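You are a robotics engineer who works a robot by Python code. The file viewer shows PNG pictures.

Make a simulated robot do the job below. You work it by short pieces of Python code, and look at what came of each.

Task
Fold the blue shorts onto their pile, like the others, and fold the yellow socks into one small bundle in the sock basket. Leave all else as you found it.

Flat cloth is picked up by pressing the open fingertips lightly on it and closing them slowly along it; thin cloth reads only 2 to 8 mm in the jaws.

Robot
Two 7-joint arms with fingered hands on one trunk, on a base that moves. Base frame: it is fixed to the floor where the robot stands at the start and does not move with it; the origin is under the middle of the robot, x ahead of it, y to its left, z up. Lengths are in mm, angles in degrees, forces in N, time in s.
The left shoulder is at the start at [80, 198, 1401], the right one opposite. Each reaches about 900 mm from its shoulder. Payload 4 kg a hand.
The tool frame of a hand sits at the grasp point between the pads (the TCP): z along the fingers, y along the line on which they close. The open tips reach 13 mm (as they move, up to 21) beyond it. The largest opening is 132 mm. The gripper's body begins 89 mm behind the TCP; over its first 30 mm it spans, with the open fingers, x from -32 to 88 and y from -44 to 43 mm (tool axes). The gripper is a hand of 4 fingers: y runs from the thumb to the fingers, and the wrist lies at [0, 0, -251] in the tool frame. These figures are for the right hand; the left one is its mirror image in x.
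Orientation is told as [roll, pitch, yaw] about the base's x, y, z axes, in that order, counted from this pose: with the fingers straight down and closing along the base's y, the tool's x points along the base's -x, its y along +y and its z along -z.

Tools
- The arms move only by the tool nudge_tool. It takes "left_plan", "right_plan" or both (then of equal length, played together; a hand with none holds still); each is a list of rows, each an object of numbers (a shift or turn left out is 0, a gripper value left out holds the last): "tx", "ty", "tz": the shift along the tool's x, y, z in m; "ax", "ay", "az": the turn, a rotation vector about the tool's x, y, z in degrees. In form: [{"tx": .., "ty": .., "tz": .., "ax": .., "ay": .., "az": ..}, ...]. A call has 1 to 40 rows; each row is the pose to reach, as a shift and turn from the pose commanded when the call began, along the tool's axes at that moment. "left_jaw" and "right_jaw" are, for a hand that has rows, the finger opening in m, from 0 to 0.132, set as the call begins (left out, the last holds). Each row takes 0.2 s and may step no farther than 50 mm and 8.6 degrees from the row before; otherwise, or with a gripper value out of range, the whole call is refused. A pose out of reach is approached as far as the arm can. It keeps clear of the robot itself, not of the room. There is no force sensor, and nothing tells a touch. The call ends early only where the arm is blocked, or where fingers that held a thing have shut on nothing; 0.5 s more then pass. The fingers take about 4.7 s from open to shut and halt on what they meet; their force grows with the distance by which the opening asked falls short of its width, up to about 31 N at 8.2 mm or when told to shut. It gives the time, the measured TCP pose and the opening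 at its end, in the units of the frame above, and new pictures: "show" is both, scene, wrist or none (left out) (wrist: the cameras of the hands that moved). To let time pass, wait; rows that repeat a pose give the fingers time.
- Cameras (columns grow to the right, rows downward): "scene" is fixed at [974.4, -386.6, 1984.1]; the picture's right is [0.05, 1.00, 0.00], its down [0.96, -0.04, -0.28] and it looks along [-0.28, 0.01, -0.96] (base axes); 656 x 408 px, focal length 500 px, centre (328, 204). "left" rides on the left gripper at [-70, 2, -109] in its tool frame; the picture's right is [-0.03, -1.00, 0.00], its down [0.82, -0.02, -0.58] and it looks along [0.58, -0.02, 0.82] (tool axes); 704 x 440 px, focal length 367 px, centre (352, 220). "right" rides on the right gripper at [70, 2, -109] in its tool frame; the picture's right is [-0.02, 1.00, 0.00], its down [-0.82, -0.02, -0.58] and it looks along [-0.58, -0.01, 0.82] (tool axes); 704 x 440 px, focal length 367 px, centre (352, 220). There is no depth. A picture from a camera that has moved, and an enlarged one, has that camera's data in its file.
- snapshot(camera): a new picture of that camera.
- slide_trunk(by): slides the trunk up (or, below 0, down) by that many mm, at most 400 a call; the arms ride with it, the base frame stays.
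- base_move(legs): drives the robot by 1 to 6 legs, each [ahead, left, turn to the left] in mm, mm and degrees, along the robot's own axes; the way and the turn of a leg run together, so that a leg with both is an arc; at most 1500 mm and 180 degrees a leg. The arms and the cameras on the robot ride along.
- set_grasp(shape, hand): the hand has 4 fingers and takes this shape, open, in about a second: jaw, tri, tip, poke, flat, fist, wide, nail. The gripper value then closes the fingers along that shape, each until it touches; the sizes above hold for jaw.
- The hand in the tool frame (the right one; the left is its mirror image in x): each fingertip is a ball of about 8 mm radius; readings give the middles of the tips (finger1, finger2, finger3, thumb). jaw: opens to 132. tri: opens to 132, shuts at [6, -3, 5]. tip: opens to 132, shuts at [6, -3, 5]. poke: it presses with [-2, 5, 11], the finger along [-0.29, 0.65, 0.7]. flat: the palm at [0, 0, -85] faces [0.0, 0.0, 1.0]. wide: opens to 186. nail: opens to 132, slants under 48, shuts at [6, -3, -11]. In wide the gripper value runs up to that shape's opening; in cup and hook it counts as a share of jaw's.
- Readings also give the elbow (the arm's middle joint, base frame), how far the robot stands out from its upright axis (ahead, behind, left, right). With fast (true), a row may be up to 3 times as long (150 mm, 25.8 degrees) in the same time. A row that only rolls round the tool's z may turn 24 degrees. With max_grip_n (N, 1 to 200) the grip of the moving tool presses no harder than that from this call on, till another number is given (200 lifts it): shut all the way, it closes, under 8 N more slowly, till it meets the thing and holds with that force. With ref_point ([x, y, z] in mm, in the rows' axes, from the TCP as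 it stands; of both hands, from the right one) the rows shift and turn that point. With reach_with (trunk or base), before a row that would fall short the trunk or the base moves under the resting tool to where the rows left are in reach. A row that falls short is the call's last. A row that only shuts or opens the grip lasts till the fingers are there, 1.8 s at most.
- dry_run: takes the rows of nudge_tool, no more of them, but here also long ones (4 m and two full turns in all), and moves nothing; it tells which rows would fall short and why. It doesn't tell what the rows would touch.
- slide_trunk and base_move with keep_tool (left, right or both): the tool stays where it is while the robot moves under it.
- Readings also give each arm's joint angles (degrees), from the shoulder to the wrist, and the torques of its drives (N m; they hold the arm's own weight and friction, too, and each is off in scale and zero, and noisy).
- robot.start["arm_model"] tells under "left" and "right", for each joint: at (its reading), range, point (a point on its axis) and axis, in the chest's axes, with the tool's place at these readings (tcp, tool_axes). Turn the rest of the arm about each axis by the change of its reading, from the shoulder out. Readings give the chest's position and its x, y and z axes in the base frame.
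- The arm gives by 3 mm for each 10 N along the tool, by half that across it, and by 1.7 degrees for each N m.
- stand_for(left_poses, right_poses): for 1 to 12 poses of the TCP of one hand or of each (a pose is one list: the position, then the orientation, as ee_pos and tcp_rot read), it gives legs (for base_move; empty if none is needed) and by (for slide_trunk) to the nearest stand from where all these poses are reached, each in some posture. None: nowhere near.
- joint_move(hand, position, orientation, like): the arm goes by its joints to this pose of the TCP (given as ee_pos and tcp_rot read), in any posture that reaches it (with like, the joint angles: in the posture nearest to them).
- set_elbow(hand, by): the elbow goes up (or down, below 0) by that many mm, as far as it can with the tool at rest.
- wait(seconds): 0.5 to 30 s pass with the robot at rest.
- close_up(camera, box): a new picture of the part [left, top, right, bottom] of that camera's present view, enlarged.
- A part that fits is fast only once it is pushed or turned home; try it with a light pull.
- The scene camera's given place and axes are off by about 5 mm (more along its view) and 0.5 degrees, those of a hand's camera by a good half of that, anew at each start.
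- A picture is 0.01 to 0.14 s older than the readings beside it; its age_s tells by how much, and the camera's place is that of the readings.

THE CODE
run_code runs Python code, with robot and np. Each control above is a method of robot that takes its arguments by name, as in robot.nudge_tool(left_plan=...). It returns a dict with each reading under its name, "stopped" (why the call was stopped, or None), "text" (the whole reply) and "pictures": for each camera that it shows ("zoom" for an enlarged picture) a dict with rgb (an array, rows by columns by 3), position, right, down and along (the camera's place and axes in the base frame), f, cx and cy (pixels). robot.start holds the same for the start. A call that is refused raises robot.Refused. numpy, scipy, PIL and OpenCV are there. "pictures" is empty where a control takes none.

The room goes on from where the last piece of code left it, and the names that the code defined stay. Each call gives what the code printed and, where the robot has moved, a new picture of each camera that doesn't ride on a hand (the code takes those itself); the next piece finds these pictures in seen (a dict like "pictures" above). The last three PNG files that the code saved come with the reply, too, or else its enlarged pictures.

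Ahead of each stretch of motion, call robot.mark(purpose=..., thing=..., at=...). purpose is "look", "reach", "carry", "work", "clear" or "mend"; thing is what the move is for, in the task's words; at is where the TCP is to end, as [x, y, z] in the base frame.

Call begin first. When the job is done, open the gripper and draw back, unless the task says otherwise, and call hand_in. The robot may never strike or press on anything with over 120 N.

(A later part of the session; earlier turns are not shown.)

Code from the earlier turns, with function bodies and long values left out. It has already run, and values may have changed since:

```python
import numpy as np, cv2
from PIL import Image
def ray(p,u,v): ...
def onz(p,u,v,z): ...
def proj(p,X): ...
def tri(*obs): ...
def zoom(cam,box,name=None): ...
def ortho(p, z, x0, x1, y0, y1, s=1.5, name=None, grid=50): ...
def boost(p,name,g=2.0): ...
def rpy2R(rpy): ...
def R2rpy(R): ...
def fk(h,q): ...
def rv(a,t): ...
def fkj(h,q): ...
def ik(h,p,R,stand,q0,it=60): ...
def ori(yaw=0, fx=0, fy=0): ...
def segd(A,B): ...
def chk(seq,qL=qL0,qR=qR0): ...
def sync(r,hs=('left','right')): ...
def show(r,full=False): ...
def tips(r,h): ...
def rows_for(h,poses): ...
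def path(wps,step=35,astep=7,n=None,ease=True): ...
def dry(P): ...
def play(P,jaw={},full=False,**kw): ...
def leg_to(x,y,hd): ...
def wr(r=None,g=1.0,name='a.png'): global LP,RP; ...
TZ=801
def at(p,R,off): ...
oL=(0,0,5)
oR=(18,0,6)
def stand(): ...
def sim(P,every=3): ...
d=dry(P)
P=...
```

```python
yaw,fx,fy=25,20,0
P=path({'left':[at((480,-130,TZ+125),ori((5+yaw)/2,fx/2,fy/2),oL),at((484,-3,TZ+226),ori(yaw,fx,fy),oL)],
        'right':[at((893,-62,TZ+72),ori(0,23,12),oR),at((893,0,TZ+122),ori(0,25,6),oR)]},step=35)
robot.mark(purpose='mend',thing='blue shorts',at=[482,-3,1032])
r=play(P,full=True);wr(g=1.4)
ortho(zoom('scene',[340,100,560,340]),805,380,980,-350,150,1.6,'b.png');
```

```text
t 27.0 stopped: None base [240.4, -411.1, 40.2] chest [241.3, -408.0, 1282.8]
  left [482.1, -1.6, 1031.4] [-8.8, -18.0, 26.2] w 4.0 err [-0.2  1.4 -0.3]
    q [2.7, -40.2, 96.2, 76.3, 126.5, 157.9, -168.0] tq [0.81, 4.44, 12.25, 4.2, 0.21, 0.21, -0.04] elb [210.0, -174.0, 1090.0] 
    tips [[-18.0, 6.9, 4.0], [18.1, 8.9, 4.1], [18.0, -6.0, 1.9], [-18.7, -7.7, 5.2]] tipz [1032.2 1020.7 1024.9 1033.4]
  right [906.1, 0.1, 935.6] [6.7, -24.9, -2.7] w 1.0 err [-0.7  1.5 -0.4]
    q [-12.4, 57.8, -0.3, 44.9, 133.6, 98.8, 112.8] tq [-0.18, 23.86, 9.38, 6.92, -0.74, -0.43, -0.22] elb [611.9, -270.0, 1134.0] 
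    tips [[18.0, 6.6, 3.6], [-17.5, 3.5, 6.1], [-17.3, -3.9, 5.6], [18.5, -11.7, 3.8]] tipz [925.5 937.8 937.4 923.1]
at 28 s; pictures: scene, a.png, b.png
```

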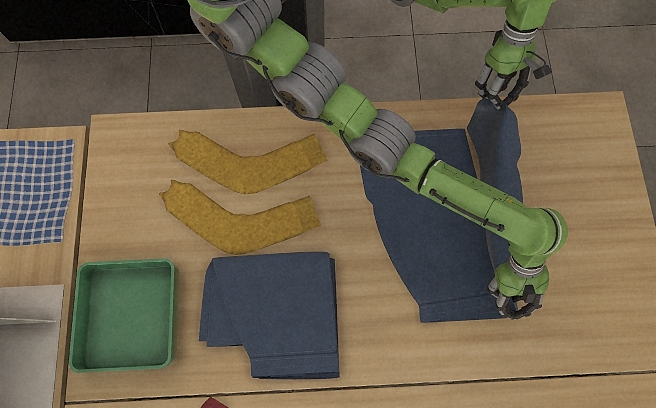

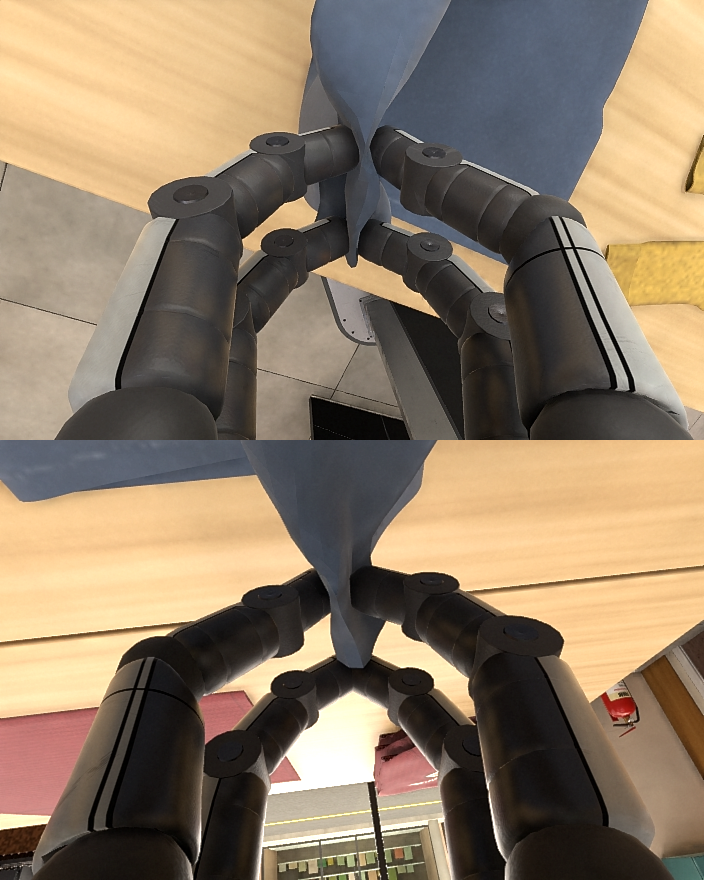

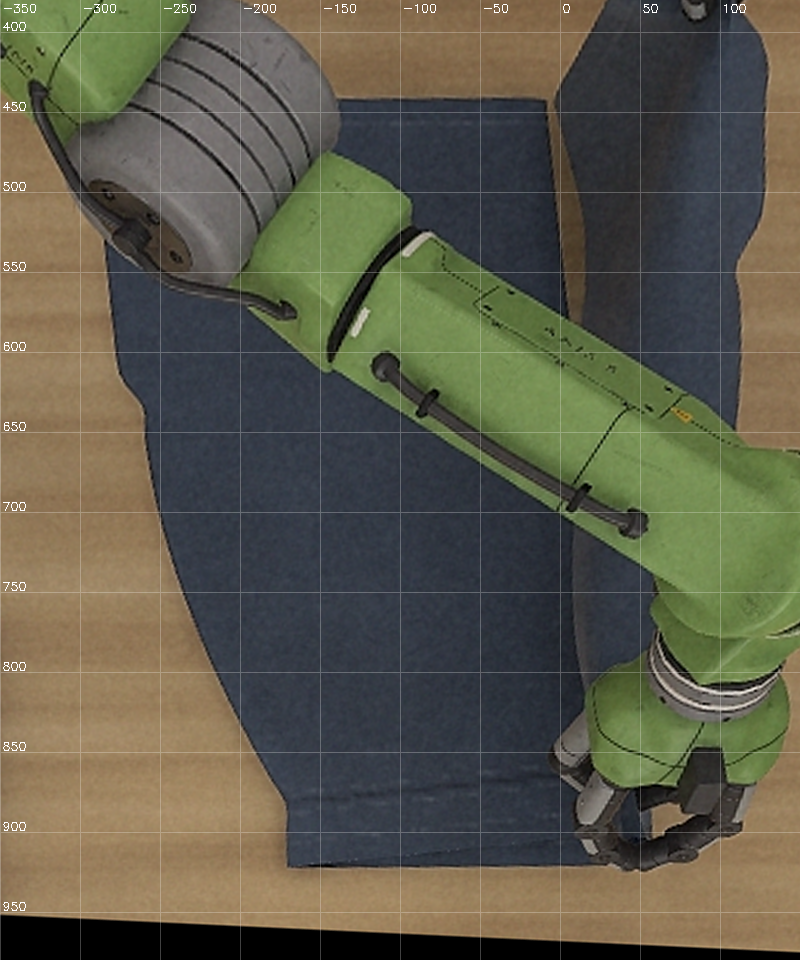

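```python
P=path({'left':[at((482,-48,TZ+188),ori(20,16,0),oL),at((480,-122,TZ+118),ori(12,9,3),oL),at((480,-208,TZ+26),ori(5,0,8),oL)],
        'right':[at((893,-27,TZ+101),ori(0,25,9),oR),at((893,-69,TZ+67),ori(0,24,13),oR),at((893,-114,TZ+26),ori(2,23,18),oR)]},step=28)
sim(P,5);d=dry(P)
if 'every row is in reach' in d['text']:
    robot.mark(purpose='work',thing='blue shorts',at=[480,-209,832])
    r=play(P,full=True);wr(g=1.4)
    ortho(zoom('scene',[340,100,560,340]),805,380,980,-350,150,1.6,'b.png');
```

```text
0 [   1.  -40.   92.   80.  124.  160. -169.] 2 [ 211. -177. 1080.] | [-12.  56.   0.  47. 134.  99. 113.] 0 [ 613. -275. 1126.] clear 279
5 [ -20.  -45.   78.   91.  119.  151. -158.] 0 [ 178. -207. 1043.] | [ -7.  39.   5.  64. 140.  99. 108.] 0 [ 598. -331. 1055.] clear 251
10 [ -43.  -38.   64.   87.  115.  145. -142.] 0 [ 177. -209. 1015.] | [ -1.  28.   5.  73. 148.  94. 105.] 0 [ 581. -376. 1015.] clear 194
12 [ -47.  -35.   61.   85.  115.  144. -138.] 0 [ 183. -210. 1010.] | [ -0.  27.   4.  75. 150.  92. 104.] 0 [ 578. -385. 1009.] clear 178
every row is in reach
left fingertips at the last pose, as now bent (base frame): [[497.0, -199.0, 829.0], [461.0, -200.0, 829.0], [462.0, -215.0, 829.0], [499.0, -213.0, 826.0]]
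right fingertips at the last pose, as now bent (base frame): [[892.0, -107.0, 830.0], [926.0, -113.0, 841.0], [926.0, -120.0, 839.0], [892.0, -124.0, 825.0]]
t 32.0 stopped: None base [240.4, -411.1, 40.2] chest [241.2, -409.4, 1283.4]
  left [479.6, -207.9, 831.7] [8.0, -0.7, 5.1] w 4.0 err [-0.4  0.8 -0.3]
    q [-46.9, -39.1, 67.5, 79.4, 118.2, 139.1, -134.1] tq [0.05, 3.36, 10.22, 4.82, 0.08, 0.12, -0.04] elb [178.0, -209.1, 1023.0] 
    tips [[-17.9, 8.0, 4.2], [18.1, 8.9, 4.1], [18.0, -6.0, 1.9], [-18.7, -7.7, 5.2]] tipz [828.9 828.7 828.8 825.7]
  right [906.8, -116.7, 839.0] [18.7, -22.4, -5.4] w 1.0 err [-0.4  0.6 -0.1]
    q [-0.1, 26.5, 5.2, 74.6, 150.5, 92.4, 104.2] tq [-0.81, 17.8, 8.31, 6.7, -0.38, -0.35, -0.18] elb [576.0, -385.0, 1009.0] 
    tips [[18.0, 6.6, 3.6], [-17.5, 3.5, 6.1], [-17.3, -3.9, 5.6], [18.5, -11.7, 3.8]] tipz [830.9 841.4 839.5 825.2]
at 32 s; pictures: scene, a.png, b.png
```

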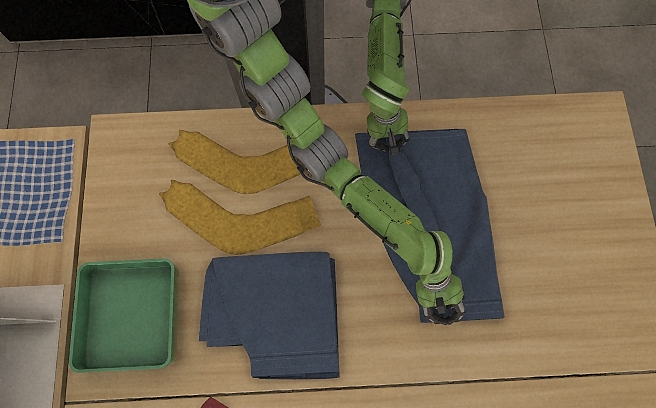

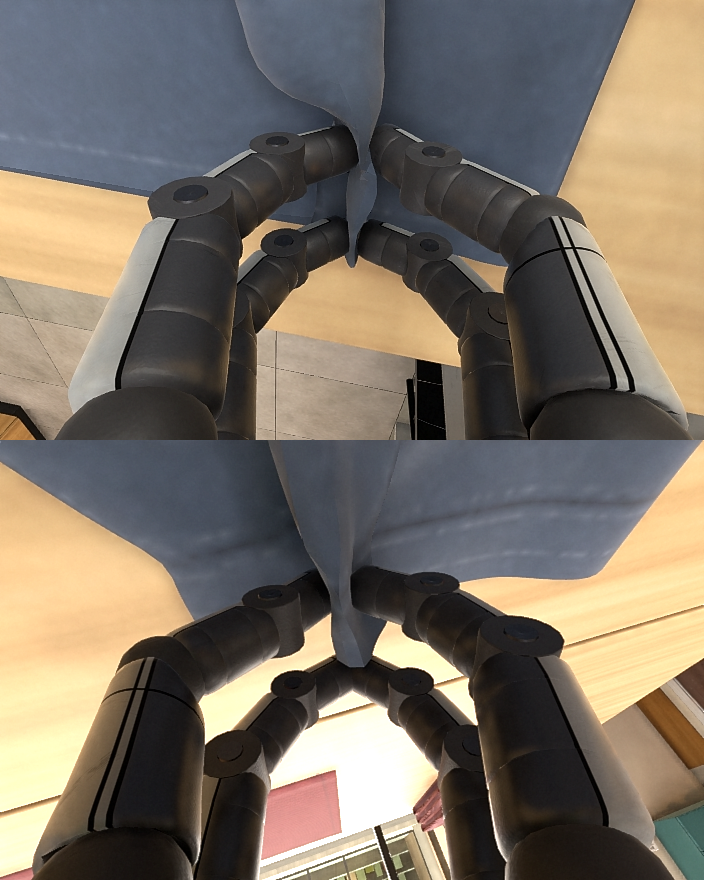

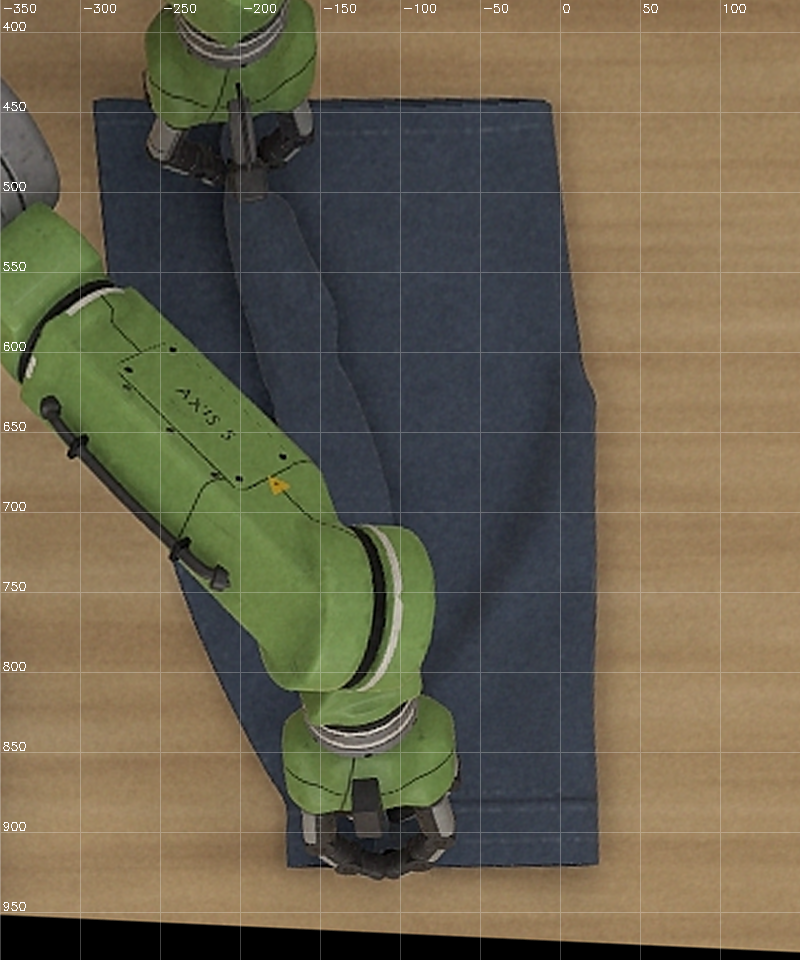

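```python
robot.mark(purpose='clear',thing='blue shorts',at=[480,-222,832])
P=path({'left':[at((480,-222,TZ+26),ori(5,0,2),oL)],'right':[at((893,-128,TZ+27),ori(2,22,5),oR)]},n=10,ease=False)
r=play(P,jaw={'left':56,'right':56},full=True);wr(g=1.4)
ortho(zoom('scene',[340,100,560,340]),805,380,980,-350,150,1.6,'b.png');
```

```text
t 34.5 stopped: None base [240.4, -411.1, 40.2] chest [241.2, -409.2, 1283.4]
  left [480.2, -221.4, 831.5] [2.1, -0.5, 5.2] w 56.5 err [ 0.2  0.8 -0.5]
    q [-44.6, -38.6, 66.1, 81.1, 124.3, 139.1, -134.3] tq [0.04, 3.82, 10.49, 4.95, 0.06, 0.05, -0.06] elb [178.0, -209.0, 1020.0] 
    tips [[-18.7, 35.7, 5.2], [17.8, 36.0, 5.6], [17.6, -37.1, 5.5], [-18.2, -36.4, 5.0]] tipz [827.8 827.1 824.5 825.3]
  right [907.0, -127.5, 840.0] [4.7, -22.1, 0.1] w 56.8 err [-0.4  0.9 -0.3]
    q [-3.1, 32.5, 5.4, 66.6, 136.7, 102.4, 99.4] tq [-1.66, 18.76, 8.42, 6.64, -0.45, -0.18, -0.24] elb [589.0, -358.0, 1032.0] 
    tips [[18.0, 37.3, 4.0], [-18.1, 35.9, 5.8], [-17.6, -35.7, 5.9], [17.7, -36.8, 5.2]] tipz [832.4 844.2 838.5 825.7]
at 34 s; pictures: scene, a.png, b.png
```

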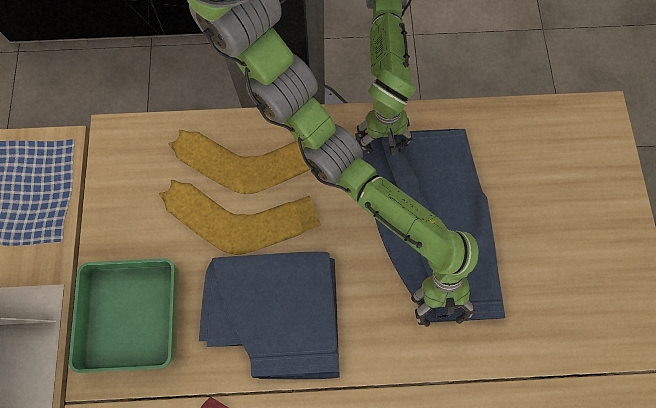

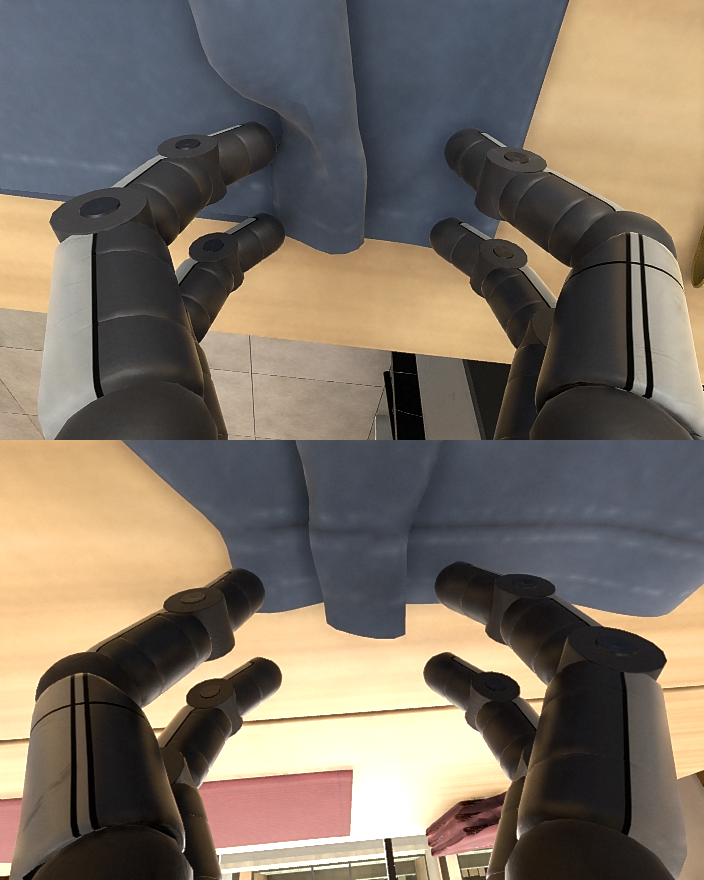

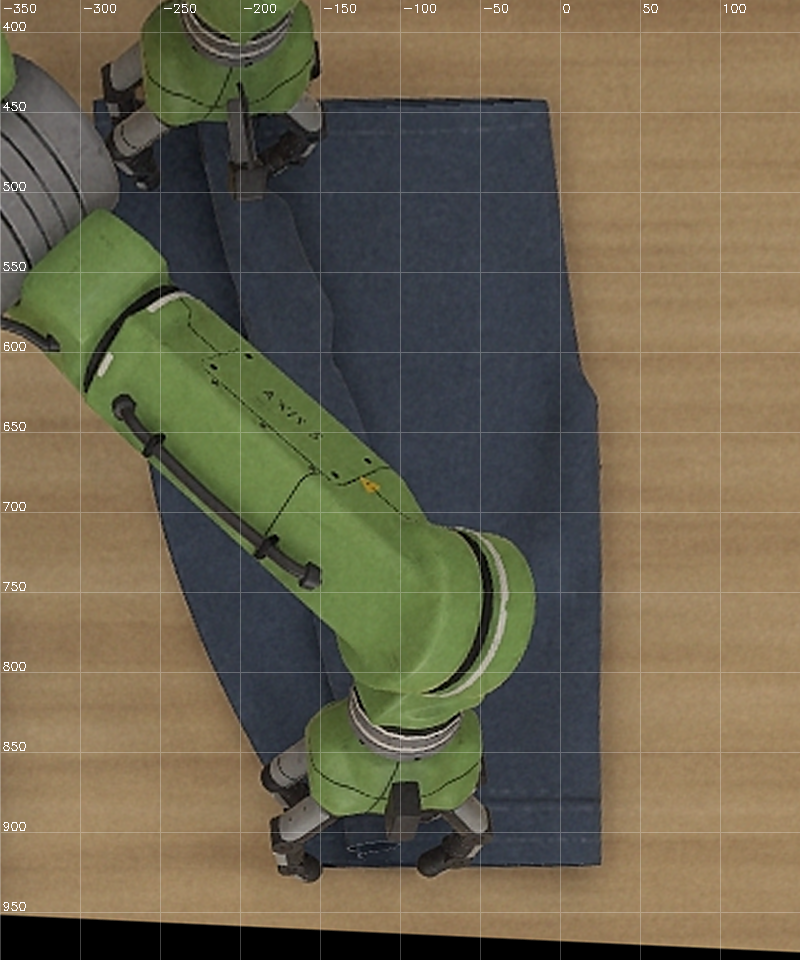

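```python
tL=(0,36,5.3);tR=(18,36,5)
P=path({'left':[at((477,-215,823),ori(3,0,-6),tL),at((477,-268,822),ori(0,0,-16),tL)],
        'right':[at((893,-118,826),ori(0,22,2),tR),at((893,-160,825),ori(0,22,2),tR)]},step=12)
sim(P,5);d=dry(P)
if 'every row is in reach' in d['text']:
    robot.mark(purpose='work',thing='blue shorts',at=[float(v) for v in P['left'][-1][0]])
    r=play(P,full=True);wr(g=1.4)
    ortho(zoom('scene',[340,100,560,340]),805,380,980,-350,150,1.6,'b.png');
```

```text
0 [ -44.  -39.   66.   81.  126.  140. -135.] 0 [ 180. -209. 1020.] | [ -3.  32.   5.  67. 136. 103.  99.] 0 [ 591. -360. 1031.] clear 171
5 [ -44.  -37.   62.   84.  139.  139. -134.] 0 [ 178. -209. 1012.] | [  0.  26.   8.  72. 133. 107.  95.] 0 [ 582. -382. 1015.] clear 173
8 [ -45.  -36.   60.   85.  144.  138. -133.] 0 [ 179. -209. 1009.] | [  2.  24.   9.  75. 133. 108.  92.] 0 [ 578. -392. 1009.] clear 169
every row is in reach
left fingertips at the last pose, as now bent (base frame): [[495.0, -267.0, 822.0], [459.0, -267.0, 822.0], [459.0, -337.0, 842.0], [495.0, -336.0, 842.0]]
right fingertips at the last pose, as now bent (base frame): [[893.0, -158.0, 824.0], [926.0, -160.0, 837.0], [927.0, -232.0, 834.0], [893.0, -232.0, 822.0]]
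t 36.7 stopped: None base [240.4, -411.1, 40.2] chest [241.2, -409.6, 1283.4]
  left [477.0, -300.7, 836.9] [-15.7, 0.0, -0.2] w 56.5 err [ 0.   0.4 -0.1]
    q [-44.9, -35.8, 60.4, 85.3, 144.0, 137.9, -132.5] tq [0.41, 3.42, 10.03, 5.19, 0.44, 0.15, -0.04] elb [177.0, -209.0, 1010.0] 
    tips [[-18.7, 35.7, 5.2], [17.8, 36.0, 5.6], [17.6, -37.1, 5.5], [-18.2, -36.4, 5.0]] tipz [822.2 821.8 841.6 841.9]
  right [907.3, -195.2, 834.7] [2.4, -21.8, -0.9] w 56.8 err [-0.5  1.2 -0.4]
    q [1.7, 23.9, 9.1, 75.1, 133.5, 108.5, 92.2] tq [-0.59, 16.14, 8.04, 6.58, -0.46, -0.2, -0.21] elb [576.0, -392.0, 1009.0] 
    tips [[17.1, 36.2, 4.8], [-18.1, 35.9, 5.8], [-17.6, -35.7, 5.9], [17.7, -36.8, 5.2]] tipz [825.3 837.4 834.4 821.9]
at 37 s; pictures: scene, a.png, b.png
```

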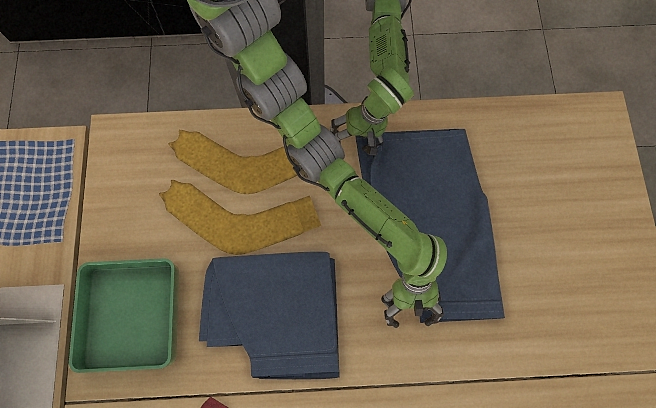

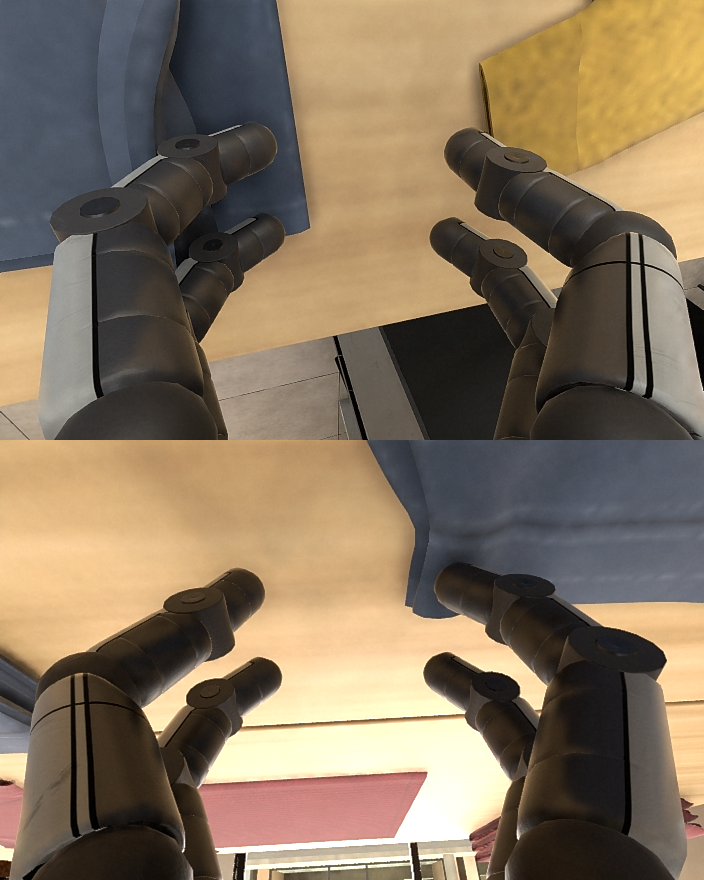

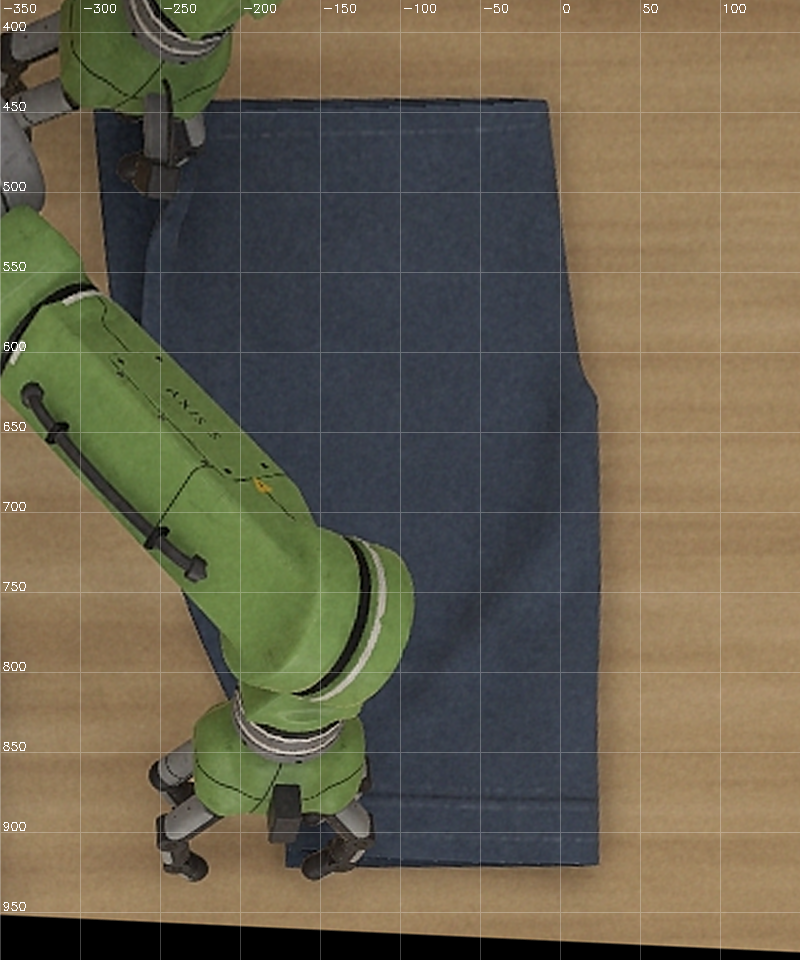

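```python
boost(zoom('left',[40,0,340,290]),'a.png',1.7)
boost(zoom('scene',[345,115,415,195]),'b.png',2.2)
```

```text
at 37 s; pictures: a.png, b.png
```

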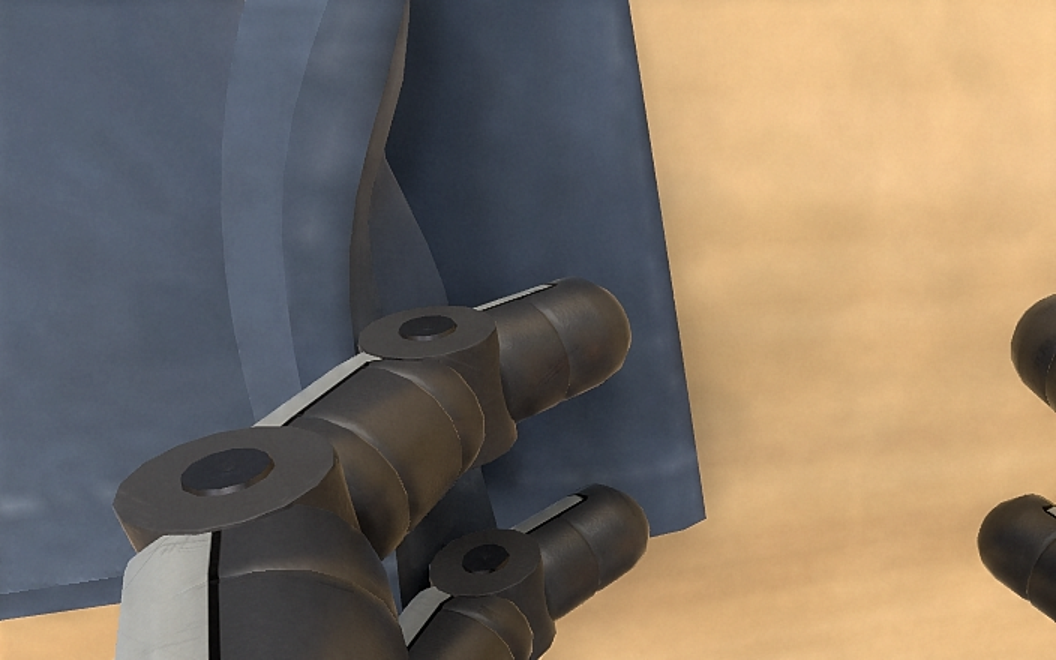

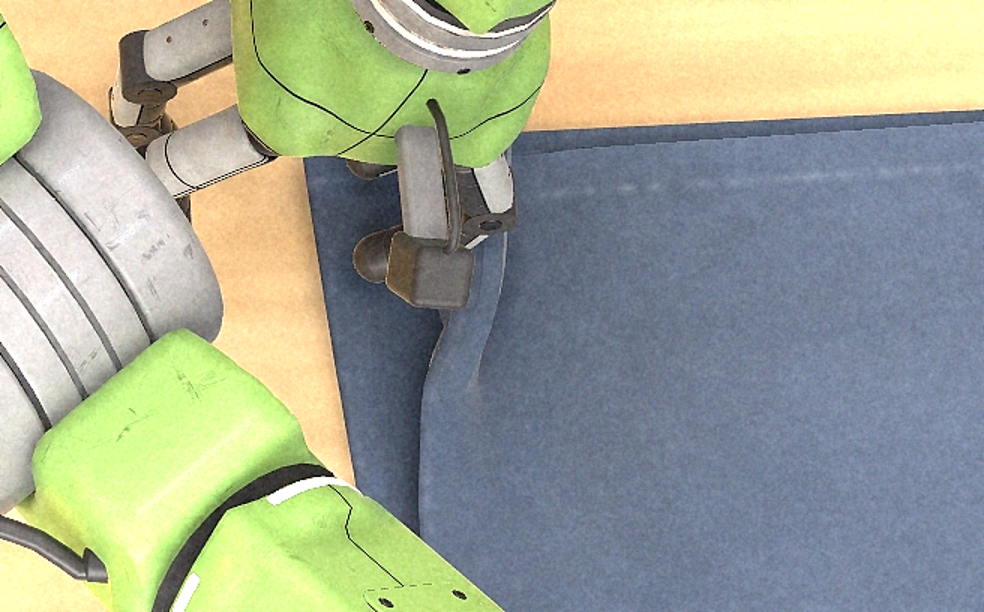

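```python
P=path({'left':[((478,-306,865),ori(0,0,-14)),((485,-280,915),ori(10,0,-8))],
        'right':[((895,-200,868),ori(5,20,0)),((850,-225,905),ori(18,15,0))]},step=25)
sim(P,5);d=dry(P)
if 'every row is in reach' in d['text']:
    robot.mark(purpose='clear',thing='blue shorts',at=[485,-280,915])
    r=play(P,full=True);wr(g=1.4)
    ortho(zoom('scene',[340,100,560,340]),805,380,980,-350,150,1.6,'b.png');
```

```text
0 [ -46.  -36.   62.   85.  143.  140. -133.] 0 [ 181. -209. 1012.] | [  1.  24.  10.  75. 131. 112.  89.] 0 [ 580. -390. 1012.] clear 164
5 [ -47.  -42.   83.   76.  121.  157. -137.] 0 [ 199. -212. 1056.] | [  1.  14.  26.  82. 115. 142.  51.] 0 [ 569. -399. 1016.] clear 156
every row is in reach
left fingertips at the last pose, as now bent (base frame): [[496.0, -242.0, 905.0], [460.0, -248.0, 905.0], [473.0, -319.0, 915.0], [508.0, -312.0, 914.0]]
right fingertips at the last pose, as now bent (base frame): [[824.0, -196.0, 892.0], [857.0, -184.0, 900.0], [879.0, -253.0, 906.0], [846.0, -265.0, 898.0]]
t 38.6 stopped: None base [240.4, -411.1, 40.2] chest [241.1, -409.7, 1286.6]
  left [484.8, -279.1, 915.5] [-7.8, 1.2, 10.0] w 56.5 err [-0.2  0.9  0.5]
    q [-47.0, -43.2, 84.1, 75.6, 123.4, 153.9, -134.4] tq [-0.16, 3.83, 11.27, 4.8, 0.16, 0.14, -0.06] elb [195.0, -211.0, 1061.0] 
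    tips [[-18.7, 35.7, 5.2], [17.8, 36.0, 5.6], [17.6, -37.1, 5.5], [-18.2, -36.4, 5.0]] tipz [905.1 905.4 915.5 915.1]
  right [850.0, -224.1, 904.1] [-4.8, -14.3, 18.5] w 56.8 err [ 0.   0.9 -0.9]
    q [1.3, 17.7, 18.7, 86.4, 113.4, 143.4, 49.8] tq [-0.99, 15.92, 7.88, 5.58, -0.35, -0.09, -0.23] elb [568.0, -398.0, 1013.0] 
    tips [[17.1, 36.2, 4.8], [-18.1, 35.9, 5.8], [-17.6, -35.7, 5.9], [17.7, -36.8, 5.2]] tipz [892.3 900.1 905.6 897.7]
at 39 s; pictures: scene, a.png, b.png
```

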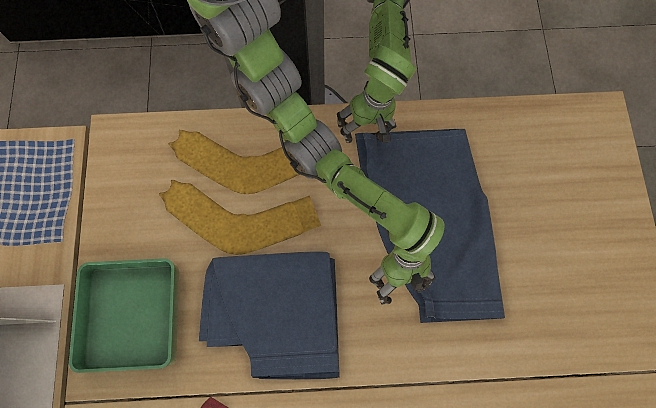

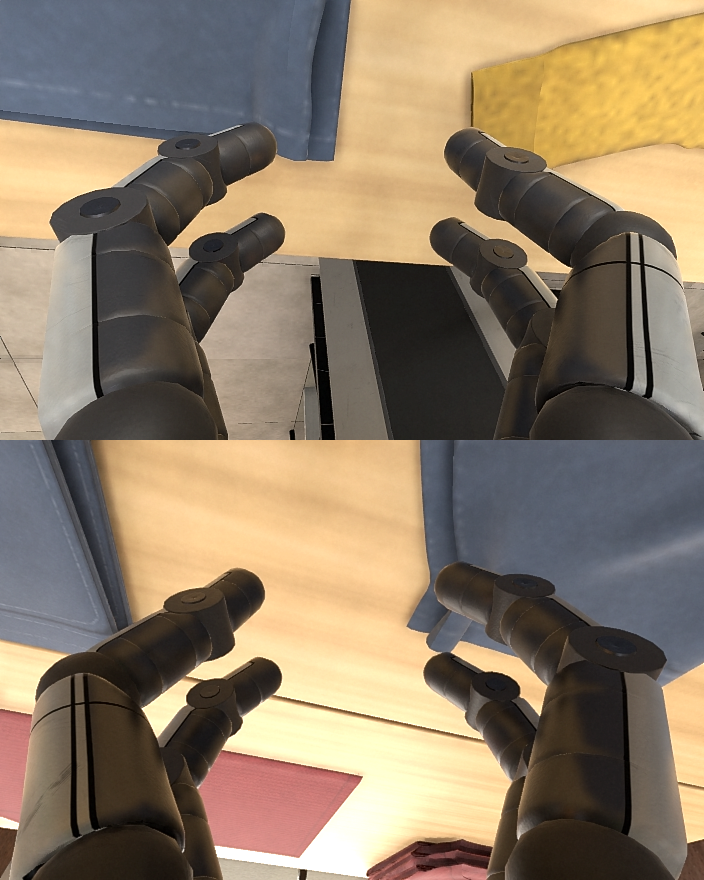

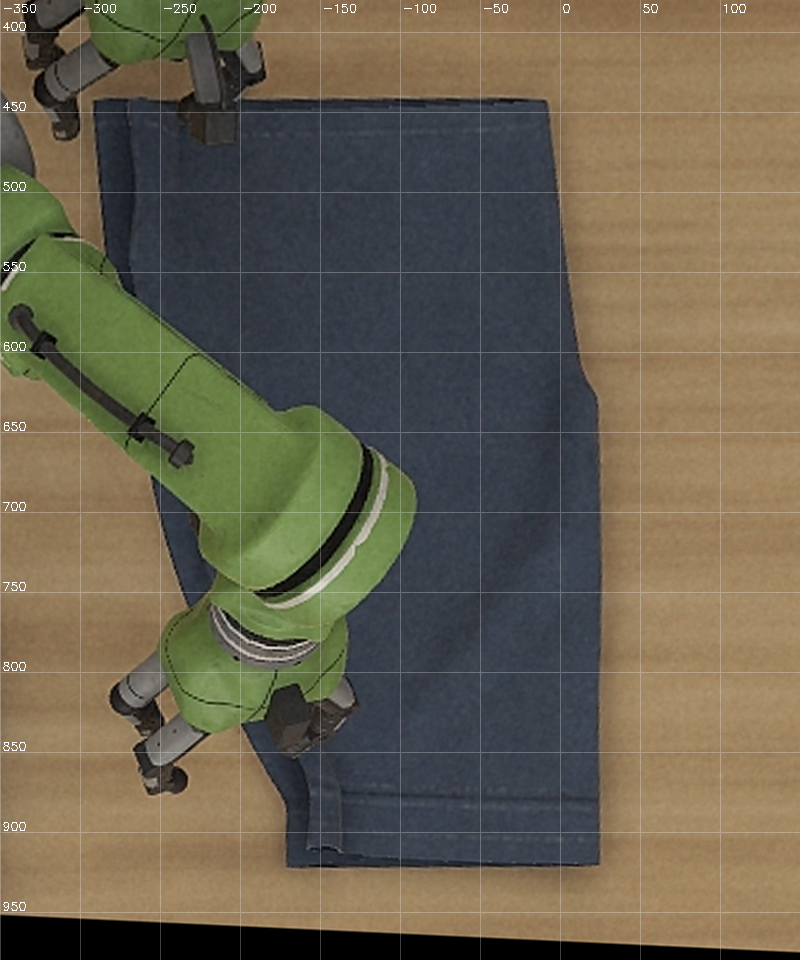

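```python
boost(zoom('scene',[405,280,475,330]),'a.png',2.2)
boost(zoom('right',[380,0,620,230]),'b.png',1.6)
boost(zoom('left',[150,0,400,180]),'c.png',1.6)
```

```text
at 39 s; pictures: a.png, b.png, c.png
```

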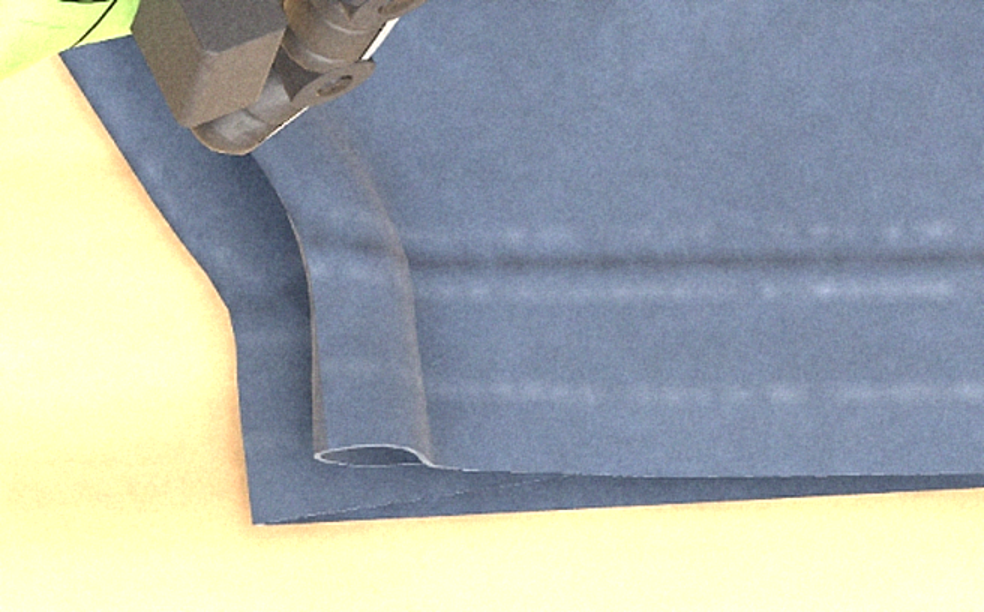

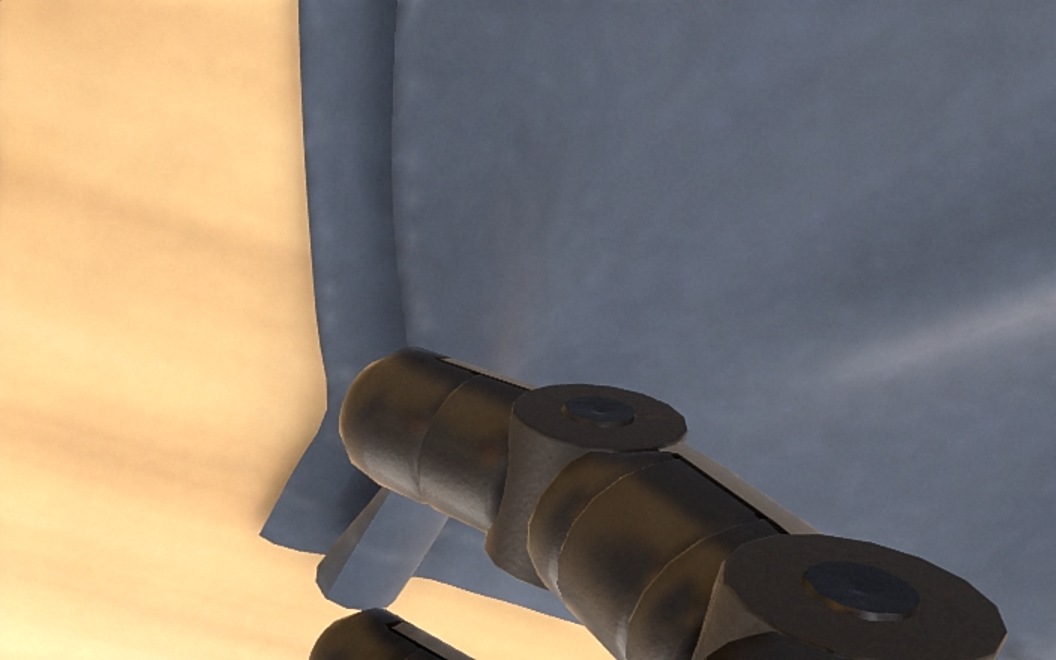

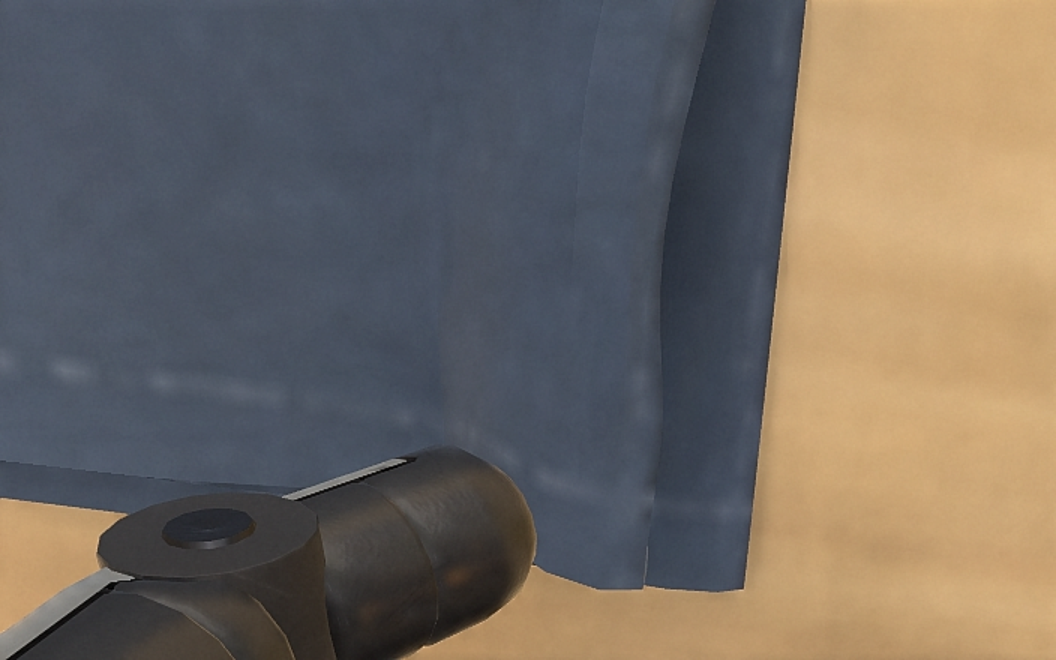

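```python
P=path({'left':[((560,-130,905),ori(48,0,-3)),((652,-16,860),ori(90))],
        'right':[((765,-225,892),ori(52,8,0)),((652,-222,860),ori(90))]},step=38,astep=7.5)
sim(P,3);d=dry(P)
if 'every row is in reach' in d['text']:
    robot.mark(purpose='reach',thing='blue shorts',at=[652,-16,860])
    r=play(P,jaw={'left':72,'right':72},full=True);wr(g=1.4)
    ortho(zoom('scene',[340,100,560,340]),805,380,980,-350,150,1.6,'b.png');
    Image.fromarray(np.hstack([ortho(RP,808,560,760,-320,-120,3,None,20),ortho(LP,808,560,760,-120,80,3,None,20)])).save('c.png')
```

```text
0 [ -44.  -42.   84.   74.  123.  154. -134.] 0 [ 202. -211. 1062.] | [  1.  16.  20.  87. 113. 145.  46.] 0 [ 567. -400. 1012.] clear 163
3 [ -32.  -31.   81.   64.  119.  155. -128.] 0 [ 242. -199. 1064.] | [ -1.   9.  28.  87. 108. 153.  24.] 0 [ 546. -409. 1008.] clear 192
6 [ -25.  -13.   70.   58.  118.  153. -114.] 0 [ 291. -176. 1060.] | [ -4.  -1.  38.  85. 105. 159.   4.] 0 [ 520. -421. 1007.] clear 193
9 [-20.   6.  50.  56. 123. 145. -92.] 0 [ 340. -148. 1054.] | [ -8. -10.  45.  84. 107. 161. -11.] 0 [ 494. -438. 1005.] clear 189
12 [-18.  19.  35.  53. 129. 136. -73.] 0 [ 371. -129. 1059.] | [-12. -16.  48.  84. 109. 161. -19.] 0 [ 477. -450. 1004.] clear 191
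every row is in reach
left fingertips at the last pose, as now bent (base frame): [[616.0, 3.0, 855.0], [616.0, -33.0, 855.0], [689.0, -33.0, 855.0], [688.0, 3.0, 855.0]]
right fingertips at the last pose, as now bent (base frame): [[616.0, -239.0, 854.0], [616.0, -203.0, 853.0], [688.0, -203.0, 853.0], [689.0, -239.0, 854.0]]
t 41.7 stopped: None base [240.4, -411.1, 40.2] chest [241.5, -409.1, 1286.0]
  left [652.4, -15.4, 860.0] [-0.2, 0.2, 90.0] w 71.5 err [0.4 0.6 0. ]
    q [-18.2, 16.3, 42.7, 45.9, 131.8, 132.1, -70.3] tq [0.14, 14.22, 12.94, 5.22, 0.03, 0.05, -0.1] elb [367.0, -130.0, 1068.9] 
    tips [[-18.3, 43.8, 4.7], [17.6, 44.1, 5.1], [18.4, -44.4, 5.7], [-18.4, -44.2, 5.1]] tipz [855.1 854.8 854.5 855. ]
  right [651.5, -220.9, 859.4] [0.1, 0.0, 89.9] w 70.8 err [-0.5  1.1 -0.6]
    q [-12.2, -14.1, 45.8, 86.6, 105.4, 164.4, -22.3] tq [-0.21, 9.56, 7.57, 5.48, -0.02, 0.07, -0.21] elb [475.0, -449.0, 999.0] 
    tips [[17.5, 43.4, 5.2], [-18.3, 42.7, 5.1], [-17.9, -44.0, 5.6], [18.3, -43.1, 5.4]] tipz [854.3 854.4 853.7 853.9]
at 42 s; pictures: scene, a.png, b.png, c.png
```

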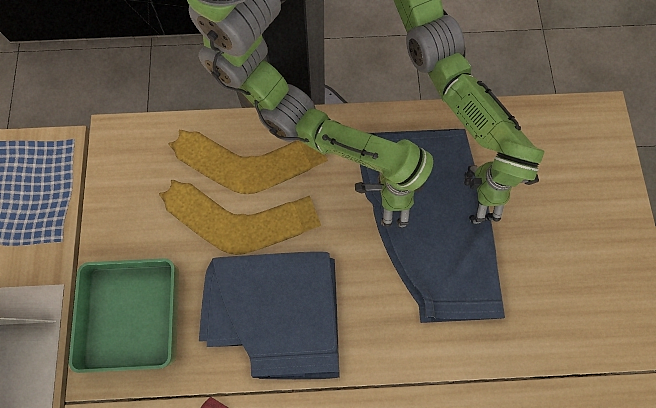

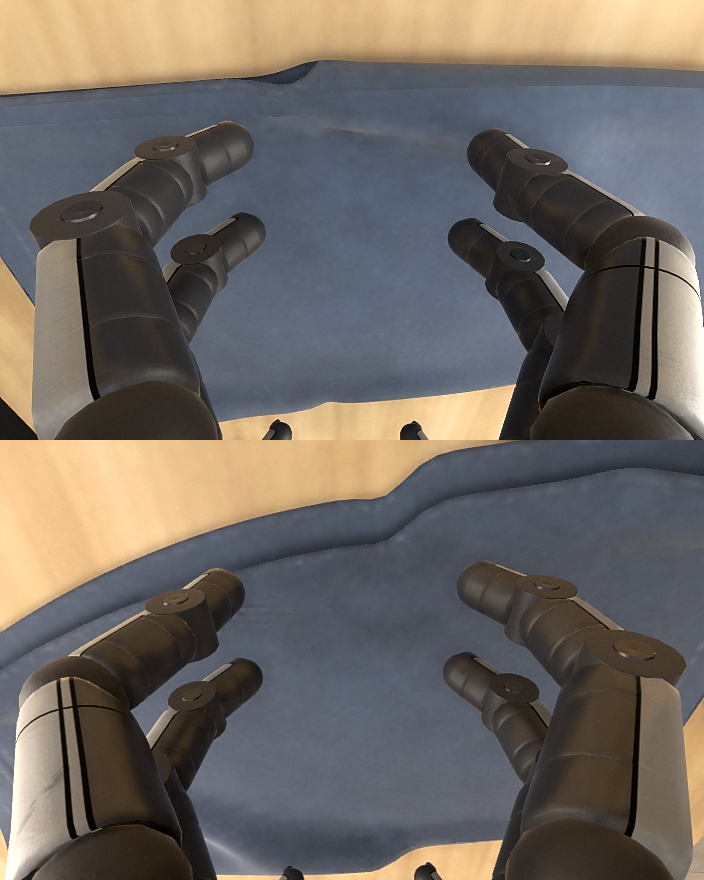

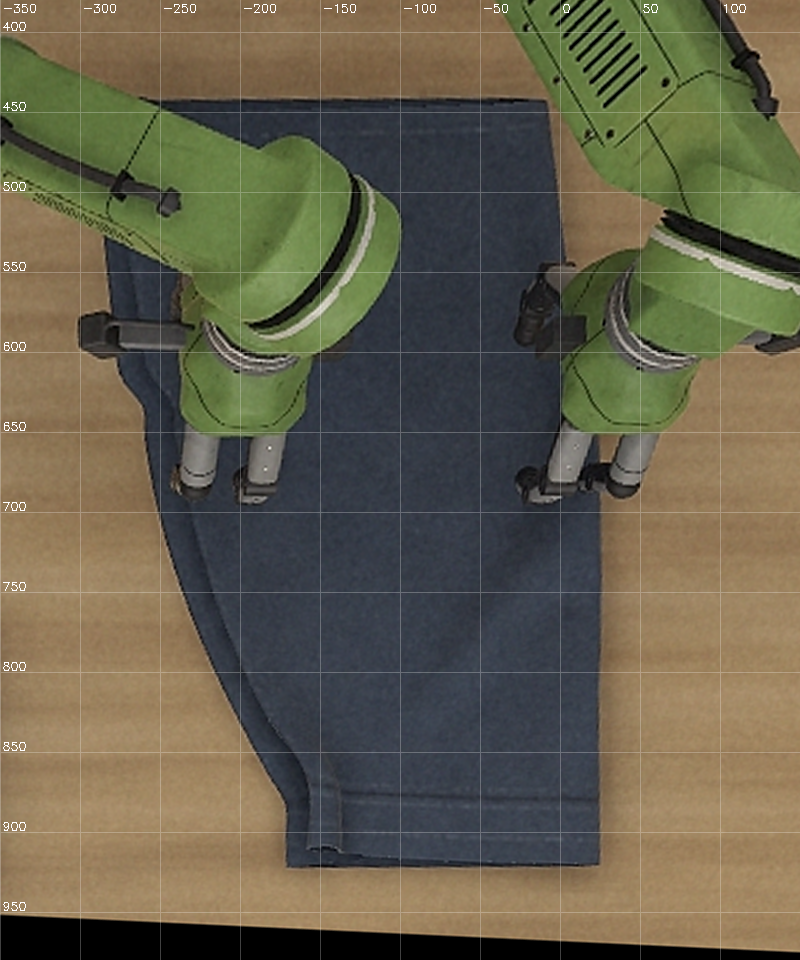

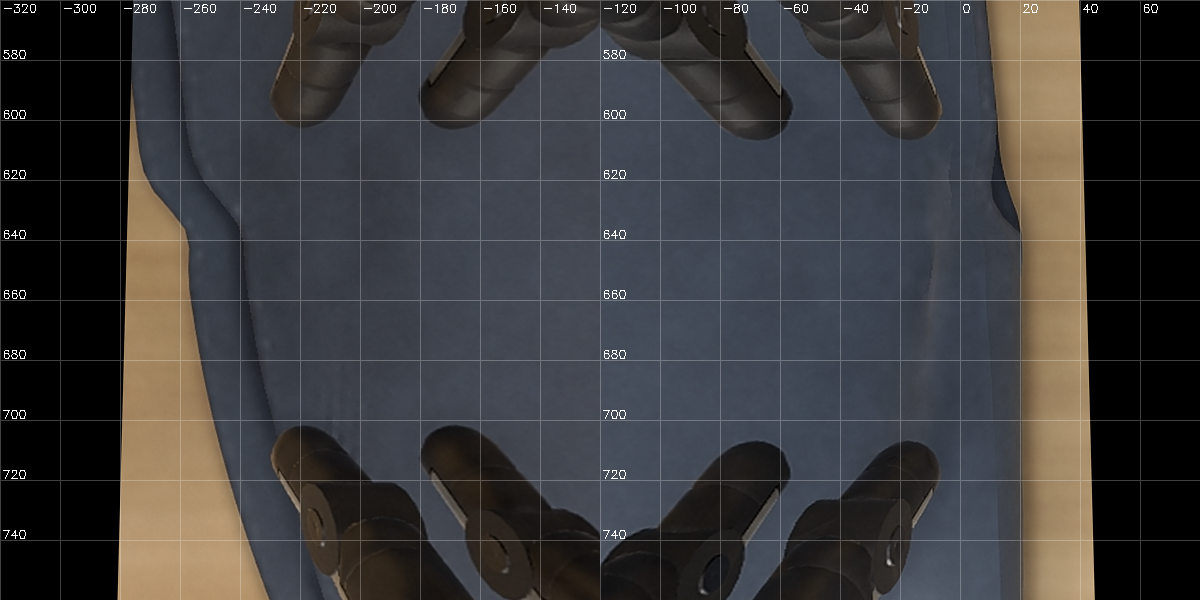

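```python
robot.mark(purpose='reach',thing='blue shorts',at=[652,-16,814])
P=path({'left':[((652,-16,826),ori(90)),((652,-16,813),ori(90))],'right':[((652,-226,826),ori(90)),((652,-226.5,813),ori(90))]},step=12)
r=play(P,full=True);wr(g=1.4)
```

```text
t 43.2 stopped: None base [240.4, -411.1, 40.2] chest [239.2, -410.8, 1284.7]
  left [652.1, -15.6, 817.5] [-0.4, 0.0, 89.9] w 71.5 err [0.1 0.4 4.5]
    q [-18.1, 17.9, 35.5, 46.3, 137.5, 123.2, -64.8] tq [-0.19, 11.05, 8.96, 2.82, 0.4, 0.07, -0.04] elb [365.0, -130.0, 1054.0] 
    tips [[-18.3, 43.8, 4.7], [17.6, 44.1, 5.1], [18.4, -44.4, 5.7], [-18.4, -44.2, 5.1]] tipz [812.5 812.1 812.1 812.7]
  right [651.5, -225.3, 817.5] [0.0, -0.4, 89.8] w 70.8 err [-0.5  1.2  4.5]
    q [-11.6, -12.9, 37.7, 88.0, 120.4, 147.6, -7.9] tq [-0.74, 6.05, 4.91, 3.41, -0.02, -0.06, -0.14] elb [468.0, -459.0, 984.0] 
    tips [[17.5, 43.4, 5.2], [-18.2, 44.0, 5.5], [-18.3, -44.3, 4.9], [18.3, -43.1, 5.4]] tipz [812.2 812.1 812.7 812. ]
at 43 s; pictures: scene, a.png
```

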